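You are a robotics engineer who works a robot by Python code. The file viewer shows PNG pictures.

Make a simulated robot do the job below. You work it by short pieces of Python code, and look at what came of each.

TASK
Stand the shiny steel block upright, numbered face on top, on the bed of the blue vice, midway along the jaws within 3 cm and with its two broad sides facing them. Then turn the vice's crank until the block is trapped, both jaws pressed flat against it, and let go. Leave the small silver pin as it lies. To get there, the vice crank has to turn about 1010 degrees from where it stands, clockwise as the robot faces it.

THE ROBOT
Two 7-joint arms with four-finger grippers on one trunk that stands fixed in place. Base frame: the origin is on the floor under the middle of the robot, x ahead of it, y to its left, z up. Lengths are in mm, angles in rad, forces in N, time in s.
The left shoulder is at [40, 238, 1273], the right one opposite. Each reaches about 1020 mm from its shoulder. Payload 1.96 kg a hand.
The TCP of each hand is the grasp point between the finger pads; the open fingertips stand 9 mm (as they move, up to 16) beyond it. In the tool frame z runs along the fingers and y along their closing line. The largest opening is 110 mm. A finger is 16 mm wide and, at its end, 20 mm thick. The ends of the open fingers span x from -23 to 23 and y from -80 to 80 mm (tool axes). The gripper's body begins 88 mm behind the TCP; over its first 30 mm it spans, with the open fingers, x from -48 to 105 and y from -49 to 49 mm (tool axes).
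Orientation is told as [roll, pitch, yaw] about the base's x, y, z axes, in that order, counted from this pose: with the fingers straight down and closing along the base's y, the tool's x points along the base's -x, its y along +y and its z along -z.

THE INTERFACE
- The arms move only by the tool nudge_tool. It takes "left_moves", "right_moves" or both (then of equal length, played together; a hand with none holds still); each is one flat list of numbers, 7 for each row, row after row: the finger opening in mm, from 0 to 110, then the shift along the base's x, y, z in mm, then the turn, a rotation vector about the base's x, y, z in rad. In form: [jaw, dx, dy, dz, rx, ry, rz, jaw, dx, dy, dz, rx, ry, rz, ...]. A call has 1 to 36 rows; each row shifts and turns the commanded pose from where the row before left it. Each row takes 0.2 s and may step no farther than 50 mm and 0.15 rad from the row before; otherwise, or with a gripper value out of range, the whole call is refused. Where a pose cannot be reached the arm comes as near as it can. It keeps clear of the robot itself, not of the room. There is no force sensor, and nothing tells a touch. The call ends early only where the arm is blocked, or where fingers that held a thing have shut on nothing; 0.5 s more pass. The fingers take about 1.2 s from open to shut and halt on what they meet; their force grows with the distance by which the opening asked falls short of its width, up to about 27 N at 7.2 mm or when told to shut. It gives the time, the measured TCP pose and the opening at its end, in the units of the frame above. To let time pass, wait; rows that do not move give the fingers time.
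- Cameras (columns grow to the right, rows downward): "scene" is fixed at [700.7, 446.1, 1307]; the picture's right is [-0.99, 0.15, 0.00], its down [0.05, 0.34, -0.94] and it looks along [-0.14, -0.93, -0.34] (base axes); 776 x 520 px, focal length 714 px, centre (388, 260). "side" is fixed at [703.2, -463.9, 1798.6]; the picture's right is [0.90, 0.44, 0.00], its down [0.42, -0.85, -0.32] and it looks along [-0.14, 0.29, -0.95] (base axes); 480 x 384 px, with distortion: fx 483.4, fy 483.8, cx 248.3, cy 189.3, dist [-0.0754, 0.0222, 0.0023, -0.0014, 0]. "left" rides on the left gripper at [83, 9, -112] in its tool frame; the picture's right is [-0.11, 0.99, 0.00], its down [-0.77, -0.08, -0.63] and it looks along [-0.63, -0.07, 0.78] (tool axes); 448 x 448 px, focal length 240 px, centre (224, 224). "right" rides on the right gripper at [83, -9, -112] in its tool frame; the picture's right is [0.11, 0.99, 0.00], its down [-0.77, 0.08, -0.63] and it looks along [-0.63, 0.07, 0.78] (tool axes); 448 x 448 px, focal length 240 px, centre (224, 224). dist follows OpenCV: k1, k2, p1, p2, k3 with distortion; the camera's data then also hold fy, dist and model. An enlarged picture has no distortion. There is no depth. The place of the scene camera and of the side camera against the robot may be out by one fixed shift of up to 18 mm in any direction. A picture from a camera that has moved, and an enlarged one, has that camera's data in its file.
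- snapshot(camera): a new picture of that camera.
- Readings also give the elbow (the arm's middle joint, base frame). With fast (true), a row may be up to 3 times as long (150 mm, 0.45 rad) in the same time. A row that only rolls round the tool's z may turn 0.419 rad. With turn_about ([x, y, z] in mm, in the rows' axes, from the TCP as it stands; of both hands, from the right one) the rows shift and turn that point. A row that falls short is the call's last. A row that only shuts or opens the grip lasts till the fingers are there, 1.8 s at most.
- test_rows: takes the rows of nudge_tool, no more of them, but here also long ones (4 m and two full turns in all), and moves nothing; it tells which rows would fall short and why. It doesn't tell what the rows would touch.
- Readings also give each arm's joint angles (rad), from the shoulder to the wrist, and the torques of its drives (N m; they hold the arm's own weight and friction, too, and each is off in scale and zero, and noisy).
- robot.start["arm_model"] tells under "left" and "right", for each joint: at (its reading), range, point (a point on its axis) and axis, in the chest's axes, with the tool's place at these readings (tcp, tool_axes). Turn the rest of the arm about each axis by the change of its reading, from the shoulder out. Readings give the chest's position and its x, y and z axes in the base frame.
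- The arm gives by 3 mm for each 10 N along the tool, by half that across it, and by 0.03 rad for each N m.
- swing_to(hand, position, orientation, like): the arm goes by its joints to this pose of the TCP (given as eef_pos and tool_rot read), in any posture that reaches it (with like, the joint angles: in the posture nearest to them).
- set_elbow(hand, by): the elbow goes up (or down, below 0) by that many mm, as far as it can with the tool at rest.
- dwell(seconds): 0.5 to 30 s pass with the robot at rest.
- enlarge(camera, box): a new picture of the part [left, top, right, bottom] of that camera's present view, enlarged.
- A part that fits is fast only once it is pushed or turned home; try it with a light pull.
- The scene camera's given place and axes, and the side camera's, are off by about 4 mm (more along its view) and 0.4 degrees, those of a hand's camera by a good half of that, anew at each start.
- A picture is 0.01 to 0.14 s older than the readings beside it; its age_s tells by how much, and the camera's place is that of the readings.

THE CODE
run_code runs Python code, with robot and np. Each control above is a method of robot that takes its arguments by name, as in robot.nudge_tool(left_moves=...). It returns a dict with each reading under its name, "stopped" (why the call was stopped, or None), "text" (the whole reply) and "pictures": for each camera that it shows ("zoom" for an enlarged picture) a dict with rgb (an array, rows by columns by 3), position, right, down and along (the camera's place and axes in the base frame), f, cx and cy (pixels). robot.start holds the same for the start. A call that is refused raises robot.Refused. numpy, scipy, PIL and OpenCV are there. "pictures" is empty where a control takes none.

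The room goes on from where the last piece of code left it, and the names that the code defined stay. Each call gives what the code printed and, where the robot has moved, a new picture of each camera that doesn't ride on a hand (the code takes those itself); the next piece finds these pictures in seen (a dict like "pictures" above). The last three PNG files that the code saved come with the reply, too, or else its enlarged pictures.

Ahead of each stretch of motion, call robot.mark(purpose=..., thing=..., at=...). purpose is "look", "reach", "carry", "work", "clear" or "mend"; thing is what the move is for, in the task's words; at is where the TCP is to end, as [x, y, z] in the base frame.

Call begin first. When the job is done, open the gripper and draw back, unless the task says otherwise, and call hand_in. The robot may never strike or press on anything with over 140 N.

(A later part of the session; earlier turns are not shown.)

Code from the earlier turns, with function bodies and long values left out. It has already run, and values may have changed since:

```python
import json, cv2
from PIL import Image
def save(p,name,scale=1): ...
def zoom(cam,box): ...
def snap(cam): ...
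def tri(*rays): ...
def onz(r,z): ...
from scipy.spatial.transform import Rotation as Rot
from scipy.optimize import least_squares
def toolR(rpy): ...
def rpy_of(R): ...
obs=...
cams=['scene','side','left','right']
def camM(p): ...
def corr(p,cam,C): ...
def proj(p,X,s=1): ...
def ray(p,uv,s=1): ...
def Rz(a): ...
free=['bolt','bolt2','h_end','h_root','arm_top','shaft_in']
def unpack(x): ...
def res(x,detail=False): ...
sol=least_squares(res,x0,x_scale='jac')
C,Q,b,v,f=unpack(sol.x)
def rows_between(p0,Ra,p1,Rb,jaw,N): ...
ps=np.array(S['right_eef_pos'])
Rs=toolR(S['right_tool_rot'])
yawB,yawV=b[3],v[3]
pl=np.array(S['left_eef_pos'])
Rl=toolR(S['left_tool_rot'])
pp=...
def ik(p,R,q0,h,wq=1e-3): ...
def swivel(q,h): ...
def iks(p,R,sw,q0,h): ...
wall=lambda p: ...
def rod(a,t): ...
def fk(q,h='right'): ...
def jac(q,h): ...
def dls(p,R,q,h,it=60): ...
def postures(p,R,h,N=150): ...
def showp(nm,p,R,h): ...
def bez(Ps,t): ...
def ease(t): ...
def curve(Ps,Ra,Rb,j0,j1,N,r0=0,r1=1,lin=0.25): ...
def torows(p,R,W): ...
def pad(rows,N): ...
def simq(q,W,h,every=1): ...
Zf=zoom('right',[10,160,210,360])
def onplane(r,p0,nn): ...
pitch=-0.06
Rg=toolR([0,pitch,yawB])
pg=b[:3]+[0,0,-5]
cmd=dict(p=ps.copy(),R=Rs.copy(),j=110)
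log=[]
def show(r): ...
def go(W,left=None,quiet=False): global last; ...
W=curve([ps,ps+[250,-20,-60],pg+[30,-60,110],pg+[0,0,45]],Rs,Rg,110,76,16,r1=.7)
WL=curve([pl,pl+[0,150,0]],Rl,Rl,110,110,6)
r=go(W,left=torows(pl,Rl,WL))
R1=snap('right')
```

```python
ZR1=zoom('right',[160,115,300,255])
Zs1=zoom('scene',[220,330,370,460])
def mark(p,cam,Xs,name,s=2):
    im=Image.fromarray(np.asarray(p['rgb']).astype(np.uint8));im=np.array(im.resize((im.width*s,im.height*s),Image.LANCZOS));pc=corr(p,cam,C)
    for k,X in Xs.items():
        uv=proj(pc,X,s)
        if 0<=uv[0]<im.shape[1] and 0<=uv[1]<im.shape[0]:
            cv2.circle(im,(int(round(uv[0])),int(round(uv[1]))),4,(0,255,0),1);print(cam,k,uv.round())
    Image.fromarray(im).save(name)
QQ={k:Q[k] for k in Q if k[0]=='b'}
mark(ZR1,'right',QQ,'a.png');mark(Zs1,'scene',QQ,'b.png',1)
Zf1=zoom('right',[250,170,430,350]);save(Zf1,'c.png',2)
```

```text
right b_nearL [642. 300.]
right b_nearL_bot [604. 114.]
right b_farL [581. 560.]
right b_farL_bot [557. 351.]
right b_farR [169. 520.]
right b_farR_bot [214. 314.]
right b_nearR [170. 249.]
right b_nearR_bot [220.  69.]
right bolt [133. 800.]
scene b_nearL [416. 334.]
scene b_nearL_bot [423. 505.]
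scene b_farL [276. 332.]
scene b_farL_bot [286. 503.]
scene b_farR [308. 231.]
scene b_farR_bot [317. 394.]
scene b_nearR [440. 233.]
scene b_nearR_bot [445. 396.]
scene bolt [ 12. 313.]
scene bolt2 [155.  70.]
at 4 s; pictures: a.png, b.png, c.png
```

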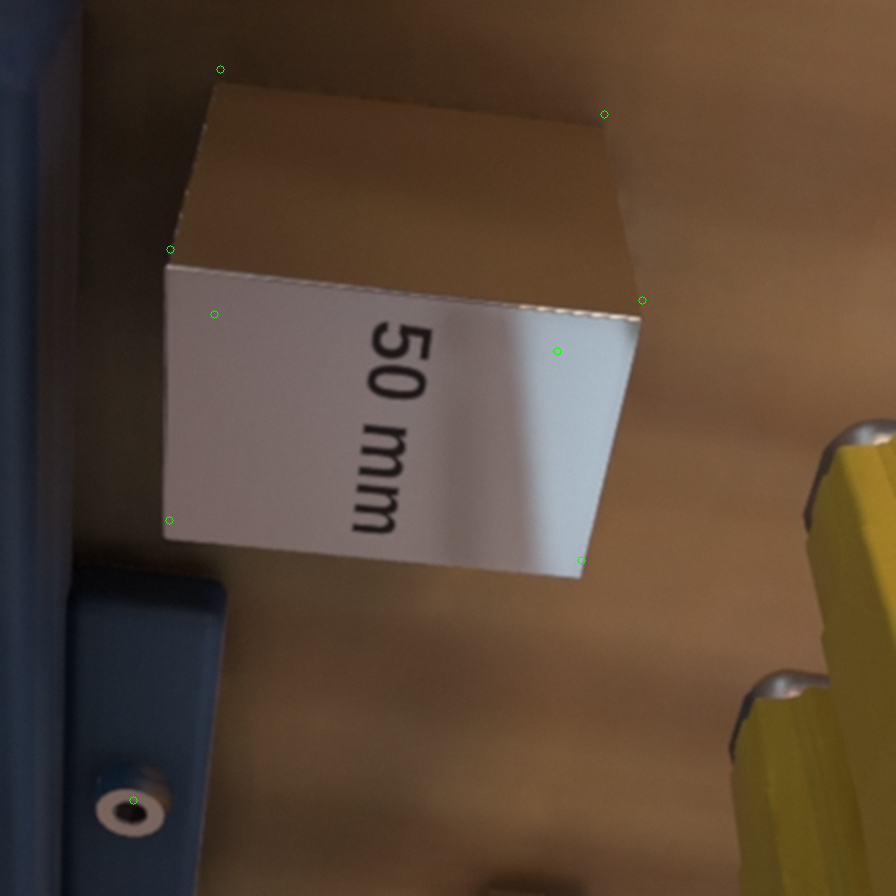

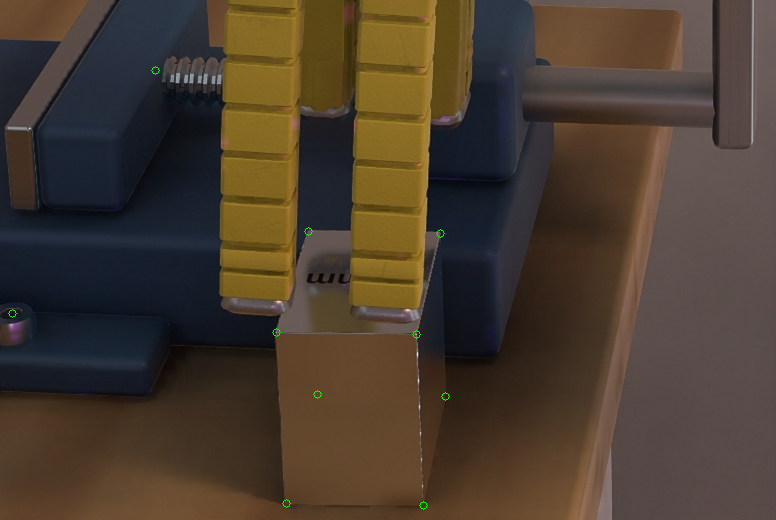

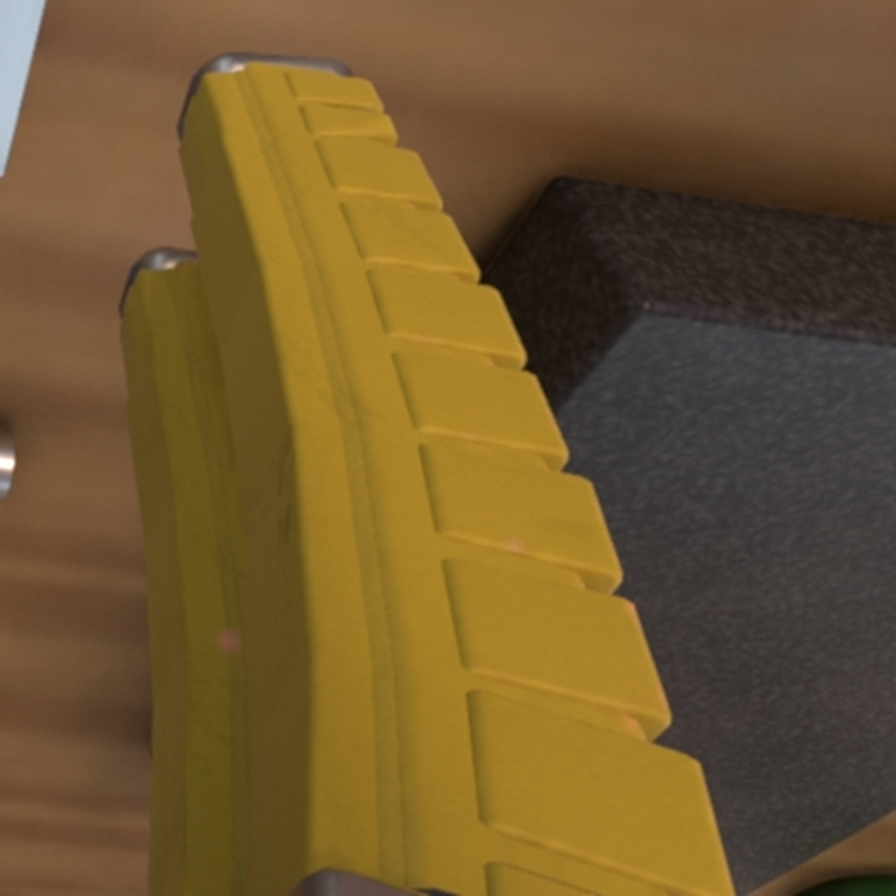

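```python
for k,uv in {'b_nearL':(641,318),'b_farL':(581,578),'b_farR':(164,538),'b_nearR':(165,265),'b_nearL_bot':(604,127),'b_nearR_bot':(217,83),'bolt':(131,812)}.items():
    obs.append((k,'right',ZR1,uv,2,1))
sol=least_squares(res,sol.x,x_scale='jac');C,Q,b,v,f=unpack(sol.x)
def rep():
    sd=np.sqrt(np.diag(np.linalg.inv(sol.jac.T@sol.jac)));print('cost',sol.cost,np.abs(sol.fun).max())
    for c in cams:print(c,C[c][:3],np.degrees(C[c][3:]))
    print(C['shift']);print('block',b,np.degrees(b[3]),sd[27:30]);print('vice',v,np.degrees(v[3]),sd[34:37]);print(f)
    for k in free:print(k,Q[k],Rz(-v[3])@(Q[k]-v[:3]))
rep()
pm=np.array(last['right_eef_pos']);Rm=toolR(last['right_tool_rot'])
Zc=corr(Zs1,'scene',C)
for uv in [(256,297),(386,306)]:
    print('finger back edge (y=58)',Rm.T@(onplane(ray(Zc,uv),pm+Rm[:,1]*58,Rm[:,1])-pm))
for uv in [(326,116),(452,125)]:
    print('finger tip (y=-42)',Rm.T@(onplane(ray(Zc,uv),pm-Rm[:,1]*42,Rm[:,1])-pm))
Zc=corr(Zf1,'right',C)
for uv in [(215,75),(240,150),(298,420),(315,640),(312,860),(372,80),(250,55),(340,62)]:
    print(uv,Rm.T@(onplane(ray(Zc,uv,2),pm+Rm[:,0]*23,Rm[:,0])-pm))
```

```text
cost 30.434922799144957 1.6040144585093732
scene [ 0.489 -0.092  0.161] [ 0.404  0.29  -0.362]
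side [ 1.03   1.105 -1.251] [-0.202  0.142  0.233]
left [ 0.694 -0.854 -0.894] [ 0.085 -0.124 -0.039]
right [ 0.761 -1.826 -4.09 ] [-0.176  0.111  0.022]
[ 8.712 -5.991  2.089]
block [ 708.325 -205.315  928.591   -0.168   34.712   49.643   49.601] -9.612548128088791 [0.913 1.27  1.461]
vice [ 837.253 -338.644  940.227   -0.218   47.001   99.321    7.083   25.156] -12.508470215690087 [1.113 1.467 1.471]
[15.084 71.196  8.688]
bolt [ 801.839 -255.951  896.617] [-52.483  73.06  -43.609]
bolt2 [ 769.925 -398.596  896.446] [-52.745 -73.111 -43.781]
h_end [ 540.285 -272.61   986.002] [-304.22     0.148   45.775]
h_root [ 594.677 -284.345  986.372] [-248.578    0.471   46.146]
arm_top [ 600.32  -285.829  996.076] [-242.748    0.245   55.849]
shaft_in [ 657.769 -299.117  930.677] [-183.784   -0.285   -9.55 ]
finger back edge (y=58) [-14.895  58.      6.801]
finger back edge (y=58) [15.313 58.     6.919]
finger tip (y=-42) [-13.785 -42.     12.461]
finger tip (y=-42) [ 19.74  -42.     12.637]
(215, 75) [23.    39.248  3.935]
(240, 150) [ 23.     38.318 -11.549]
(298, 420) [ 23.     33.349 -50.255]
(315, 640) [ 23.     28.736 -70.205]
(312, 860) [ 23.     24.305 -84.418]
(372, 80) [23.    58.515  6.355]
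(250, 55) [23.    44.776  9.599]
(340, 62) [23.    55.844 10.048]
at 4 s; pictures: none, as the robot has not moved
```

```python
yawB,yawV=b[3],v[3];ex=Rz(yawV)@[1,0,0];ey=Rz(yawV)@[0,1,0]
Rg=toolR([0,pitch,yawB]);Rp=toolR([0,pitch,yawV])
pg=b[:3]+[-0.3,-0.3,-5]
robot.mark(purpose='reach',thing='shiny steel block',at=pg.tolist())
W=curve([cmd['p'],pg],cmd['R'],Rg,76,68,4)+[(0,pg,Rg)]
go(W)
R2=snap('right');save(R2,'a.png',2)
Zs2=zoom('scene',[220,350,370,470]);save(Zs2,'b.png')
ZR2=zoom('right',[140,130,310,300]);mark(ZR2,'right',{k:Q[k] for k in Q if k[0]=='b'},'c.png')
```

```text
stopped None t 5.8
  eef_pos [707.7, -206.4, 930.3]
  tool_rot [-0.006, -0.068, -0.171]
  gripper_width 49.3
  joint angles [0.866, -0.279, 0.354, 1.323, 1.504, 2.672, 1.892]
  joint torques [21.82, -4.54, -1.41, 6.3, 0.59, 1.01, 0.07]
  elbow [386.1, -127.3, 1017.3]
  cmd [ 708.025 -205.615  923.591] [ 0.    -0.06  -0.168] elbow-wall 439
right b_nearL [701. 353.]
right b_nearL_bot [650. 133.]
right b_farL [633. 575.]
right b_farL_bot [601. 341.]
right b_farR [236. 542.]
right b_farR_bot [278. 310.]
right b_nearR [234. 309.]
right b_nearR_bot [283.  95.]
right bolt [209. 730.]
at 6 s; pictures: scene, side, a.png, b.png, c.png
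```

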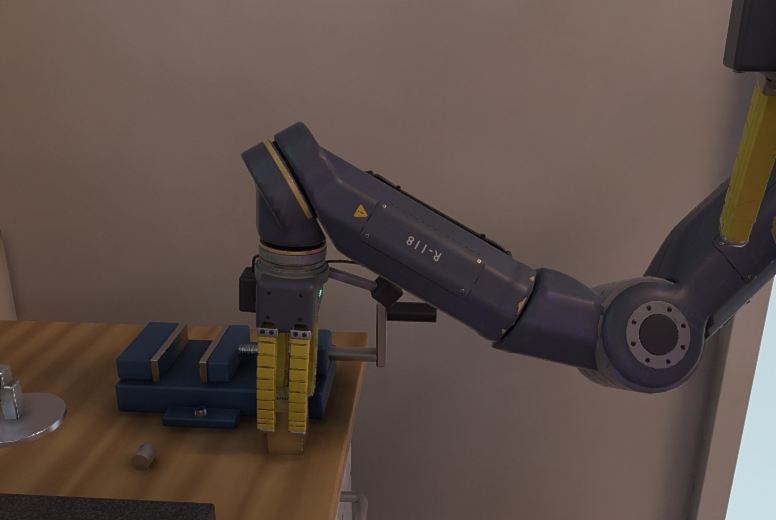

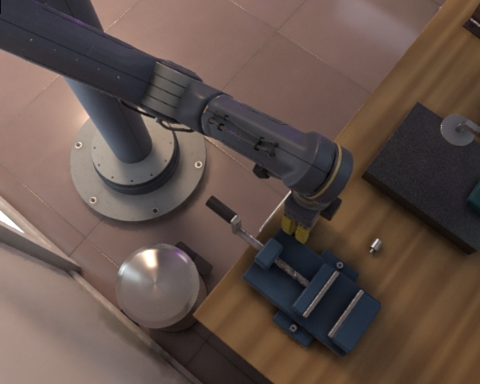

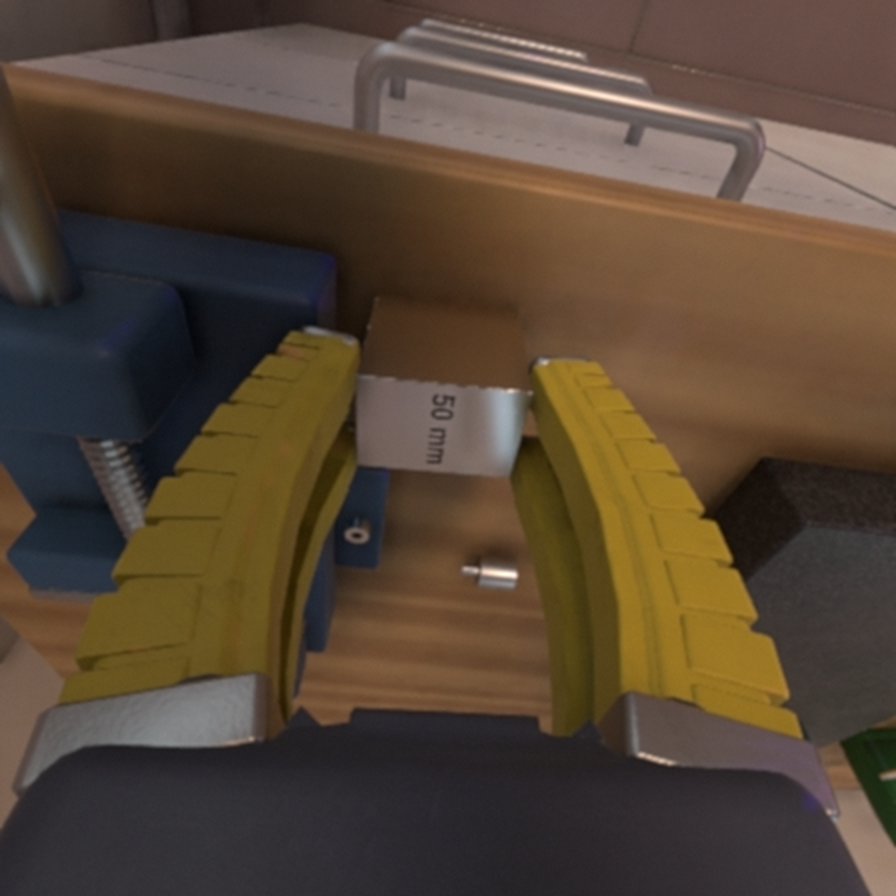

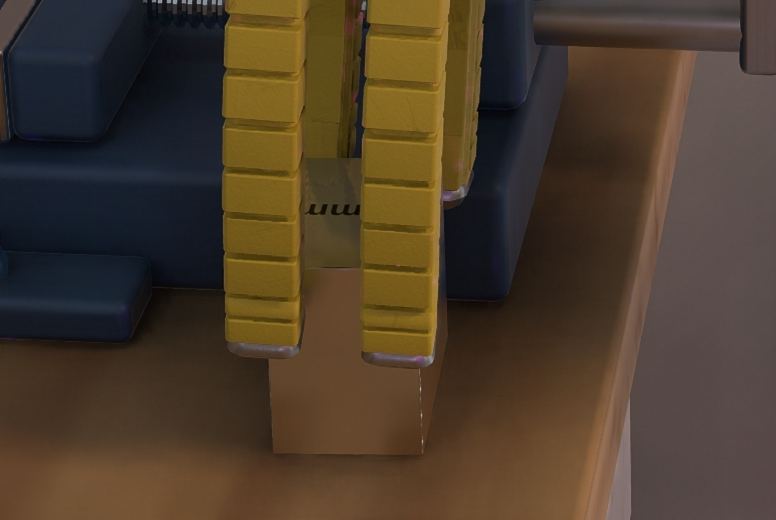

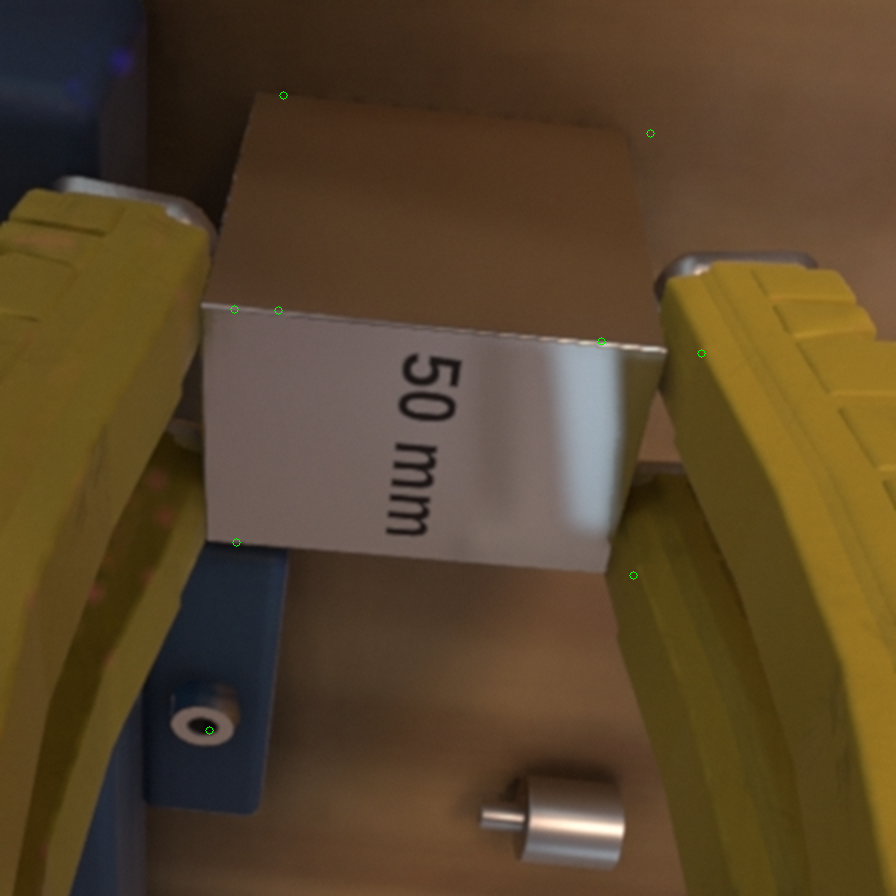

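```python
pm=np.array(last['right_eef_pos']);Rm=toolR(last['right_tool_rot'])
def V(X): return Rz(-v[3])@(np.array(X)-v[:3])
print('outer right fingertip in vice frame',V(pm+Rm@[15,-45,14]),V(pm+Rm@[-15,-45,14]))
print('bed edge',V(onz(ray(corr(ZR2,'right',C),(128,62),2),v[2]-25.5)))
corn={'nearL':(-1,1),'farL':(1,1),'farR':(1,-1),'nearR':(-1,-1)}
def blockpose(ob,c0,yaw0):
    def pt(x,k):
        sx,sy=corn[k.replace('_bot','')];return x[:3]+Rot.from_euler('xyz',x[3:]).as_matrix()@[sx*b[4]/2,sy*b[5]/2,-b[6] if 'bot' in k else 0]
    s=least_squares(lambda x:np.concatenate([proj(corr(p,cam,C),pt(x,k),sc)-uv for k,cam,p,uv,sc in ob]),np.r_[c0,0,0,yaw0]);return s.x,np.abs(s.fun).max()
x,e=blockpose([(k,'right',ZR2,uv,2) for k,uv in {'nearL':(667,350),'nearR':(201,303),'farR':(207,540),'farL':(605,573),'nearL_bot':(626,130),'nearR_bot':(257,93)}.items()],b[:3],yawB);print(x,e,x[:3]-pm)
pp=v[:3]-ex*22+[0,0,-25.5+51.7]
W=curve([cmd['p'],cmd['p']+[0,0,105],pp+[-25,25,80],pp+[0,0,38]],Rg,Rp,0,0,14,r0=.3)
for j,p,R in W:print(V(p-[0,0,53.7]).round())
print(robot.test_rows(right_moves=torows(cmd['p'],cmd['R'],W))['text'])
simq(np.array(last['right_joint angles']),W,'right')
```

```text
outer right fingertip in vice frame [-167.004   55.349  -24.644] [-137.107   56.765  -22.606]
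bed edge [-189.413   63.241  -25.5  ]
[ 707.757 -208.818  928.422    0.003   -0.003   -0.167] 1.4182251627399296 [ 0.057 -2.418 -1.878]
[-155.  102.  -64.]
[-154.  101.  -53.]
[-151.   99.  -39.]
[-146.   95.  -22.]
[-137.   88.   -5.]
[-124.   77.    9.]
[-109.   65.   21.]
[-92.  52.  28.]
[-74.  38.  31.]
[-58.  26.  31.]
[-44.  15.  27.]
[-33.   8.  21.]
[-26.   2.  15.]
[-22.  -0.  10.]
every row is in reach
1 [ 708. -206.  930.] [ 0.87 -0.28  0.36  1.31  1.5   2.68  1.89] True [ 387. -127. 1020.] 440.0
2 [ 709. -207.  941.] [ 0.89 -0.29  0.38  1.32  1.45  2.71  1.84] True [ 391. -124. 1027.] 444.0
3 [ 711. -209.  955.] [ 0.92 -0.3   0.4   1.32  1.38  2.74  1.79] True [ 397. -120. 1037.] 449.0
4 [ 715. -214.  972.] [ 0.95 -0.31  0.44  1.31  1.32  2.77  1.74] True [ 405. -118. 1051.] 453.0
5 [ 722. -223.  988.] [ 1.   -0.3   0.47  1.28  1.29  2.78  1.71] True [ 415. -121. 1066.] 452.0
6 [ 733. -236. 1003.] [ 1.04 -0.28  0.48  1.24  1.28  2.78  1.7 ] True [ 426. -132. 1081.] 443.0
7 [ 745. -252. 1015.] [ 1.08 -0.23  0.47  1.18  1.33  2.78  1.73] True [ 436. -152. 1093.] 426.0
8 [ 759. -268. 1022.] [ 1.11 -0.17  0.43  1.1   1.42  2.76  1.8 ] True [ 446. -178. 1104.] 403.0
9 [ 773. -285. 1025.] [ 1.14 -0.11  0.39  1.01  1.56  2.68  1.91] True [ 453. -203. 1115.] 380.0
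10 [ 786. -301. 1025.] [ 1.17 -0.07  0.39  0.92  1.68  2.57  2.02] True [ 460. -220. 1130.] 365.0
11 [ 798. -314. 1021.] [ 1.21 -0.04  0.41  0.82  1.77  2.45  2.12] True [ 465. -232. 1145.] 354.0
12 [ 807. -324. 1015.] [ 1.24 -0.02  0.43  0.73  1.83  2.34  2.2 ] True [ 468. -242. 1157.] 346.0
13 [ 813. -331. 1009.] [ 1.26 -0.01  0.45  0.66  1.87  2.26  2.26] True [ 471. -249. 1167.] 339.0
14 [ 816. -334. 1004.] [ 1.27 -0.    0.47  0.62  1.9   2.22  2.3 ] True [ 472. -253. 1171.] 335.0
at 6 s; pictures: scene, side
```

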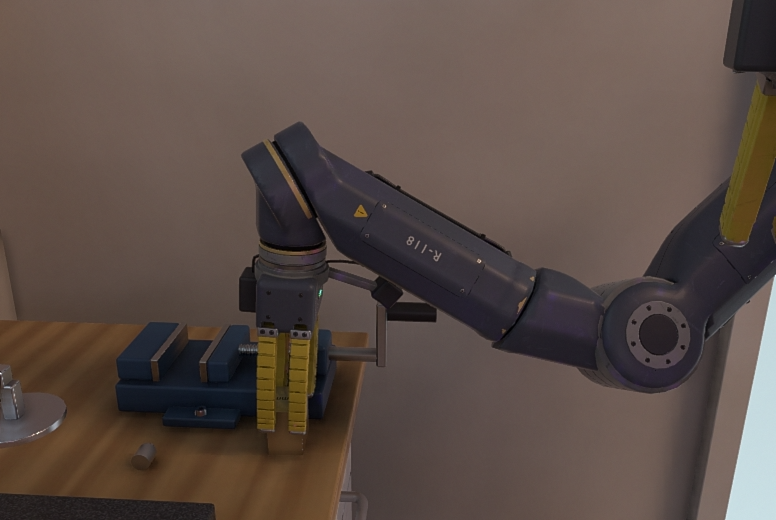

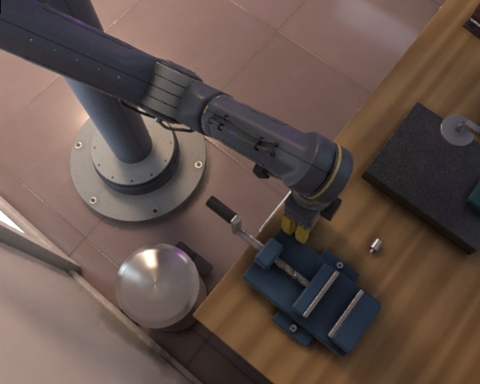

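```python
robot.mark(purpose='carry',thing='shiny steel block',at=(pp+[0,0,38]).tolist())
go(curve([cmd['p'],cmd['p']+[0,0,30]],Rg,Rg,0,0,4))
ZR3=zoom('right',[140,130,310,300]);save(ZR3,'a.png',2)
Zs3=zoom('scene',[220,350,370,470]);save(Zs3,'b.png')
```

```text
stopped None t 7.2
  eef_pos [707.9, -205.4, 955.3]
  tool_rot [-0.001, -0.055, -0.168]
  gripper_width 46.8
  joint angles [0.913, -0.316, 0.414, 1.328, 1.368, 2.738, 1.784]
  joint torques [35.11, -2.45, -5.02, 12.65, 0.04, -0.05, 0.05]
  elbow [393.7, -112.6, 1033.5]
  cmd [ 708.025 -205.615  953.591] [ 0.    -0.06  -0.168] elbow-wall 455
at 7 s; pictures: scene, side, a.png, b.png
```

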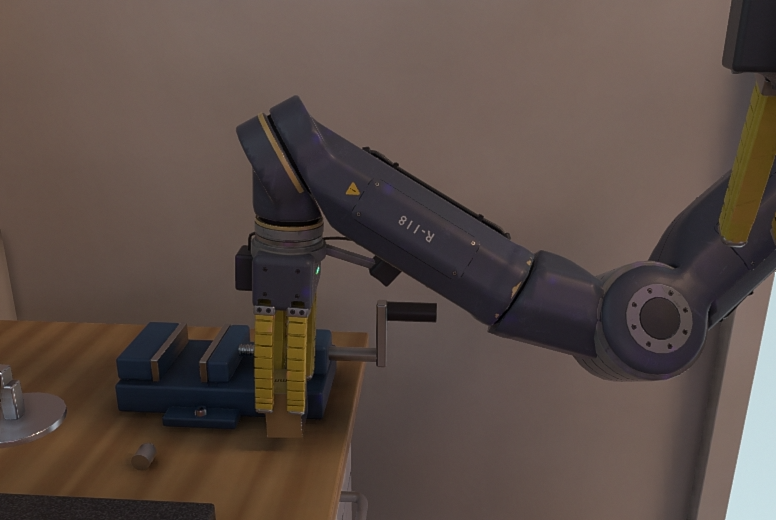

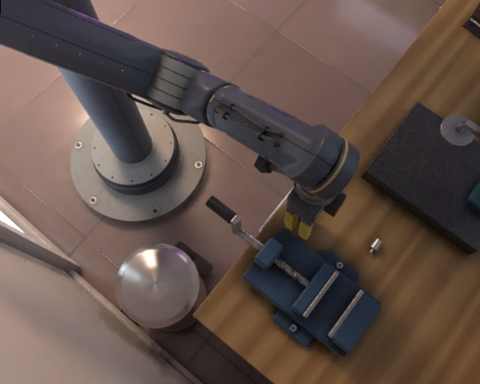

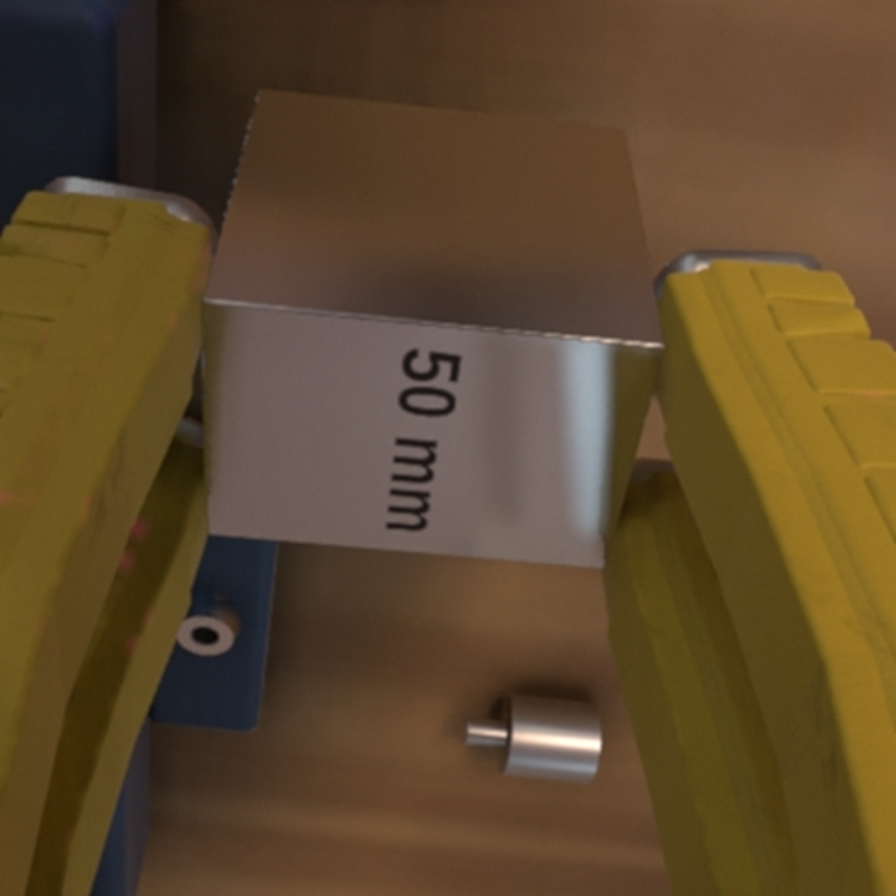

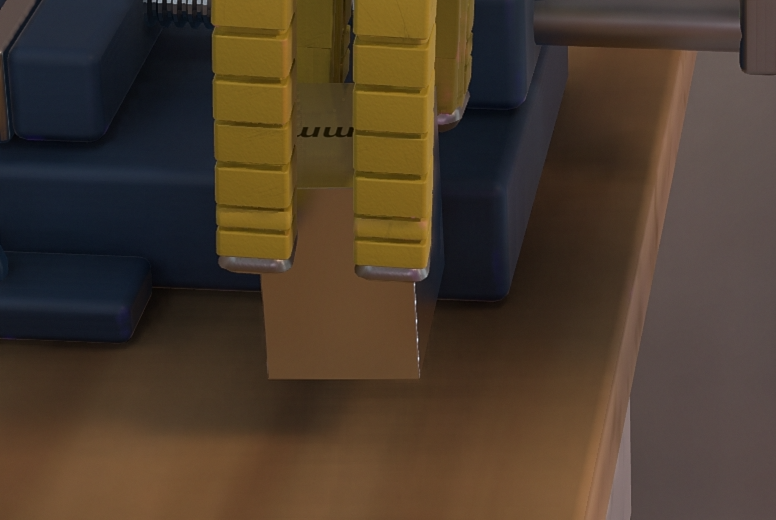

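```python
pm=np.array(last['right_eef_pos']);Rm=toolR(last['right_tool_rot'])
x,e=blockpose([(k,'right',ZR3,uv,2) for k,uv in {'nearL':(663,346),'nearR':(203,299),'farR':(209,534),'farL':(603,567),'nearL_bot':(624,127),'nearR_bot':(259,90)}.items()],b[:3],yawB);print(x,e,x[:3]-pm)
Rp=toolR([0,-0.066,yawV])
pp=v[:3]-ex*22+ey*2+[0,0,-25.5+53]
W=curve([cmd['p'],cmd['p']+[0,0,75],pp+[-35,40,70],pp+[0,0,37]],Rg,Rp,0,0,13,r0=.2)
for j,p,R in W:print(V(p-[0,0,53]).round(),end=' ')
robot.mark(purpose='carry',thing='shiny steel block',at=(pp+[0,0,37]).tolist())
go(W)
ZR4=zoom('right',[110,100,340,330]);mark(ZR4,'right',{k:Q[k] for k in Q if k[:3] in('fix','mov')},'a.png')
Zs4=zoom('scene',[120,280,280,400]);save(Zs4,'b.png')
Zt4=zoom('side',[275,255,395,351]);save(Zt4,'c.png',2)
```

```text
[ 707.826 -206.765  949.674    0.009    0.011   -0.165] 1.6850163857882308 [-0.074 -1.365 -5.626]
[-155.  102.  -33.] [-153.  101.  -23.] [-149.   97.   -9.] [-140.   90.    5.] [-127.   80.   17.] [-111.   68.   25.] [-93.  55.  29.] [-76.  42.  30.] [-60.  30.  28.] [-46.  20.  24.] [-34.  11.  19.] [-26.   5.  15.] [-22.   2.  12.] stopped None t 10.2
  eef_pos [815.8, -332.5, 1004.0]
  tool_rot [-0.001, -0.067, -0.216]
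  gripper_width 46.7
  joint angles [1.276, -0.026, 0.543, 0.642, 1.827, 2.197, 2.281]
  joint torques [42.16, 1.89, -2.49, 13.56, 0.0, -0.03, -0.02]
  elbow [471.9, -243.6, 1171.4]
  cmd [ 816.208 -331.926 1004.727] [-0.    -0.066 -0.218] elbow-wall 344
right fix_L_in [639. 354.]
right fix_L_out [631. 380.]
right mov_L_in [701. 151.]
right mov_L_out [712. 114.]
right fix_L_bot [624. 294.]
right mov_L_bot [678. 100.]
right fix_R_in [189. 311.]
right fix_R_out [192. 338.]
right mov_R_in [170.  92.]
right mov_R_out [166.  52.]
right fix_R_bot [211. 253.]
right mov_R_bot [197.  45.]
at 10 s; pictures: scene, side, a.png, b.png, c.png
```

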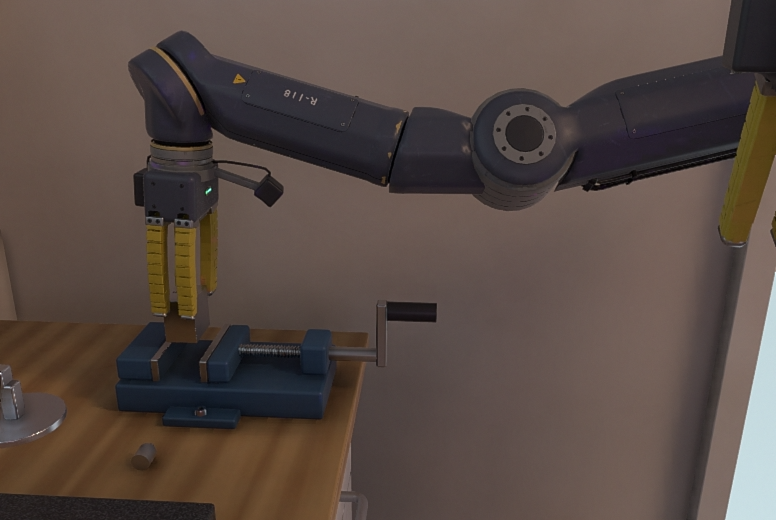

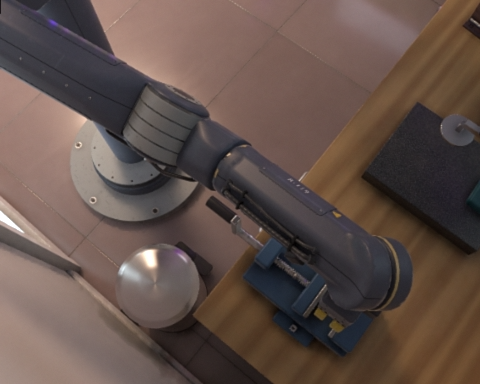

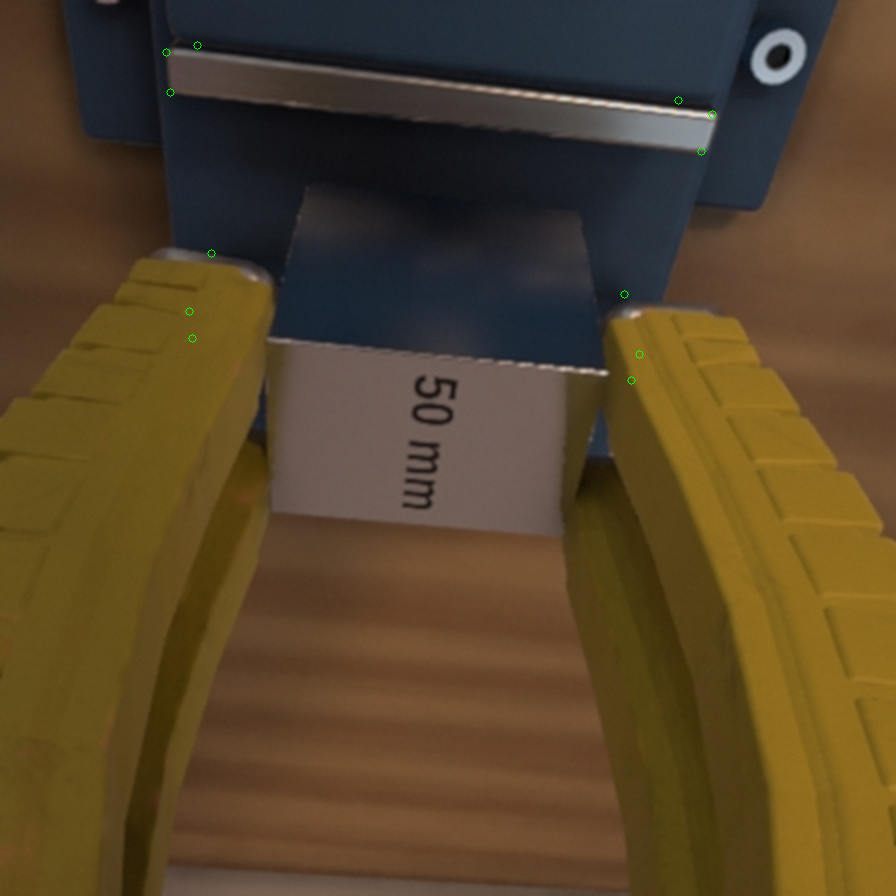

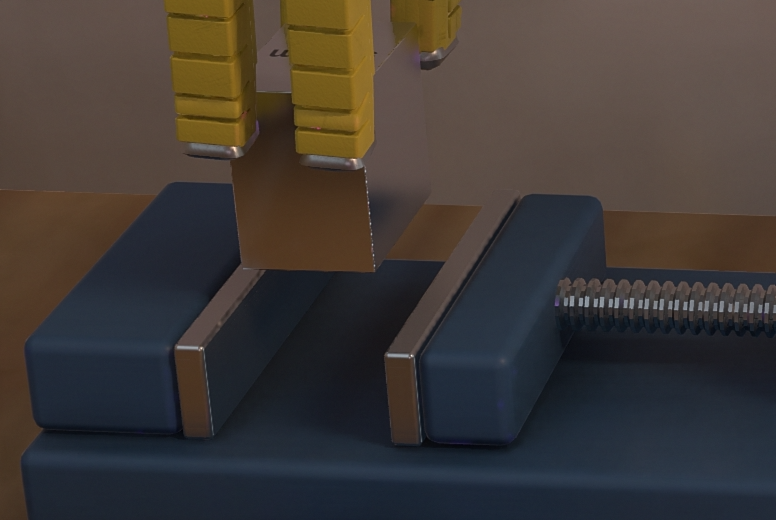

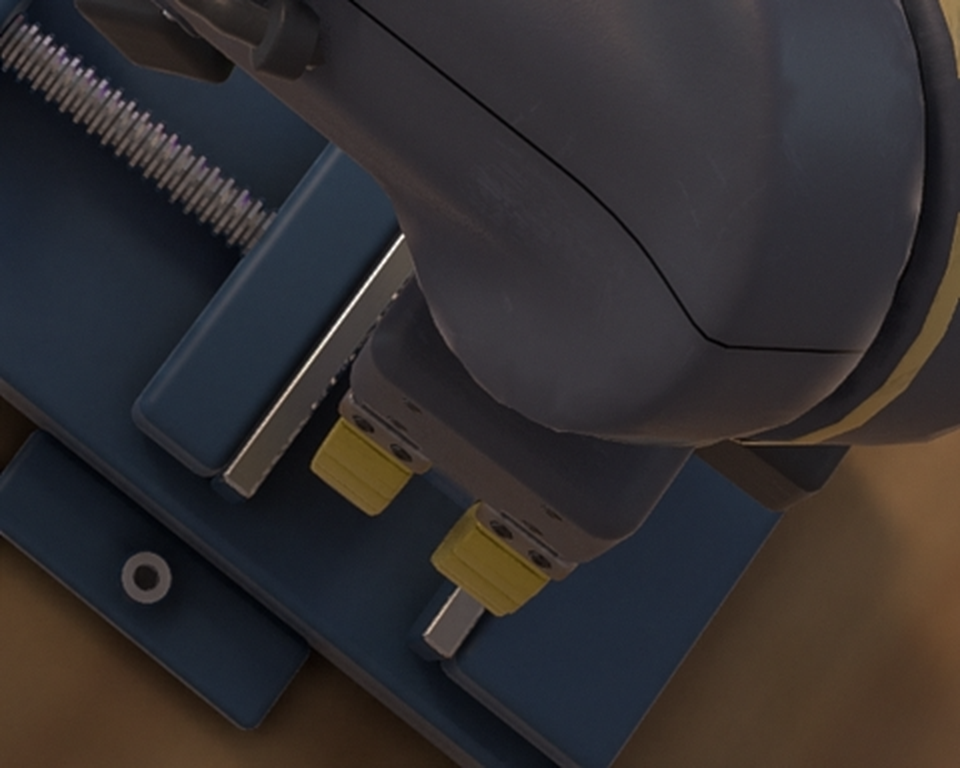

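```python
pm=np.array(last['right_eef_pos'])
ob=[(k,'right',ZR4,uv,2) for k,uv in {'nearL':(608,372),'nearR':(267,338),'farR':(271,511),'farL':(563,535),'nearL_bot':(578,211),'nearR_bot':(308,184)}.items()]
ob2=[(k,'scene',Zs4,uv,1) for k,uv in {'nearL_bot':(375,271),'farL_bot':(243,268),'nearR_bot':(431,191)}.items()]
for o in(ob,ob+ob2):
    x,e=blockpose(o,pm,yawV);print(x,e,x[:3]-pm,'top',V(x[:3]),'bottom',V(x[:3]+Rot.from_euler('xyz',x[3:]).as_matrix()@[0,0,-50]),x[5]-yawV)
```

```text
[ 817.24  -332.721 1001.874    0.007   -0.001   -0.215] 0.8537198984697625 [ 1.44  -0.221 -2.126] top [-20.82    1.448  61.647] bottom [-20.758   1.801  11.648] 0.0036805066983124357
[ 817.604 -332.762 1001.397    0.007   -0.      -0.214] 1.4845628770477788 [ 1.804 -0.262 -2.603] top [-20.457   1.487  61.17 ] bottom [-20.445   1.849  11.171] 0.004476355211171373
at 10 s; pictures: none, as the robot has not moved
```

```python
pp=cmd['p']+[0,0,-38]-ex*0.4-ey*1.0
Rp=toolR([-0.004,-0.066,yawV-0.003])
robot.mark(purpose='carry',thing='shiny steel block',at=pp.tolist())
go(curve([cmd['p'],pp],cmd['R'],Rp,0,0,6))
ZR5=zoom('right',[110,100,340,330]);mark(ZR5,'right',{k:Q[k] for k in Q if k[:3] in('mov',)},'a.png')
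Zs5=zoom('scene',[120,280,280,400]);save(Zs5,'b.png')
```

```text
stopped None t 11.7
  eef_pos [816.7, -333.2, 966.9]
  tool_rot [0.001, -0.067, -0.218]
  gripper_width 46.6
  joint angles [1.246, -0.026, 0.579, 0.604, 1.873, 2.086, 2.353]
  joint torques [40.51, 2.43, -2.81, 13.75, 0.08, -0.17, 0.0]
  elbow [468.8, -243.6, 1158.2]
  cmd [ 815.601 -332.816  966.727] [-0.004 -0.066 -0.221] elbow-wall 344
right mov_L_in [753. 255.]
right mov_L_out [768. 214.]
right mov_L_bot [720. 184.]
right mov_R_in [119. 189.]
right mov_R_out [113. 144.]
right mov_R_bot [157. 123.]
at 12 s; pictures: scene, side, a.png, b.png
```

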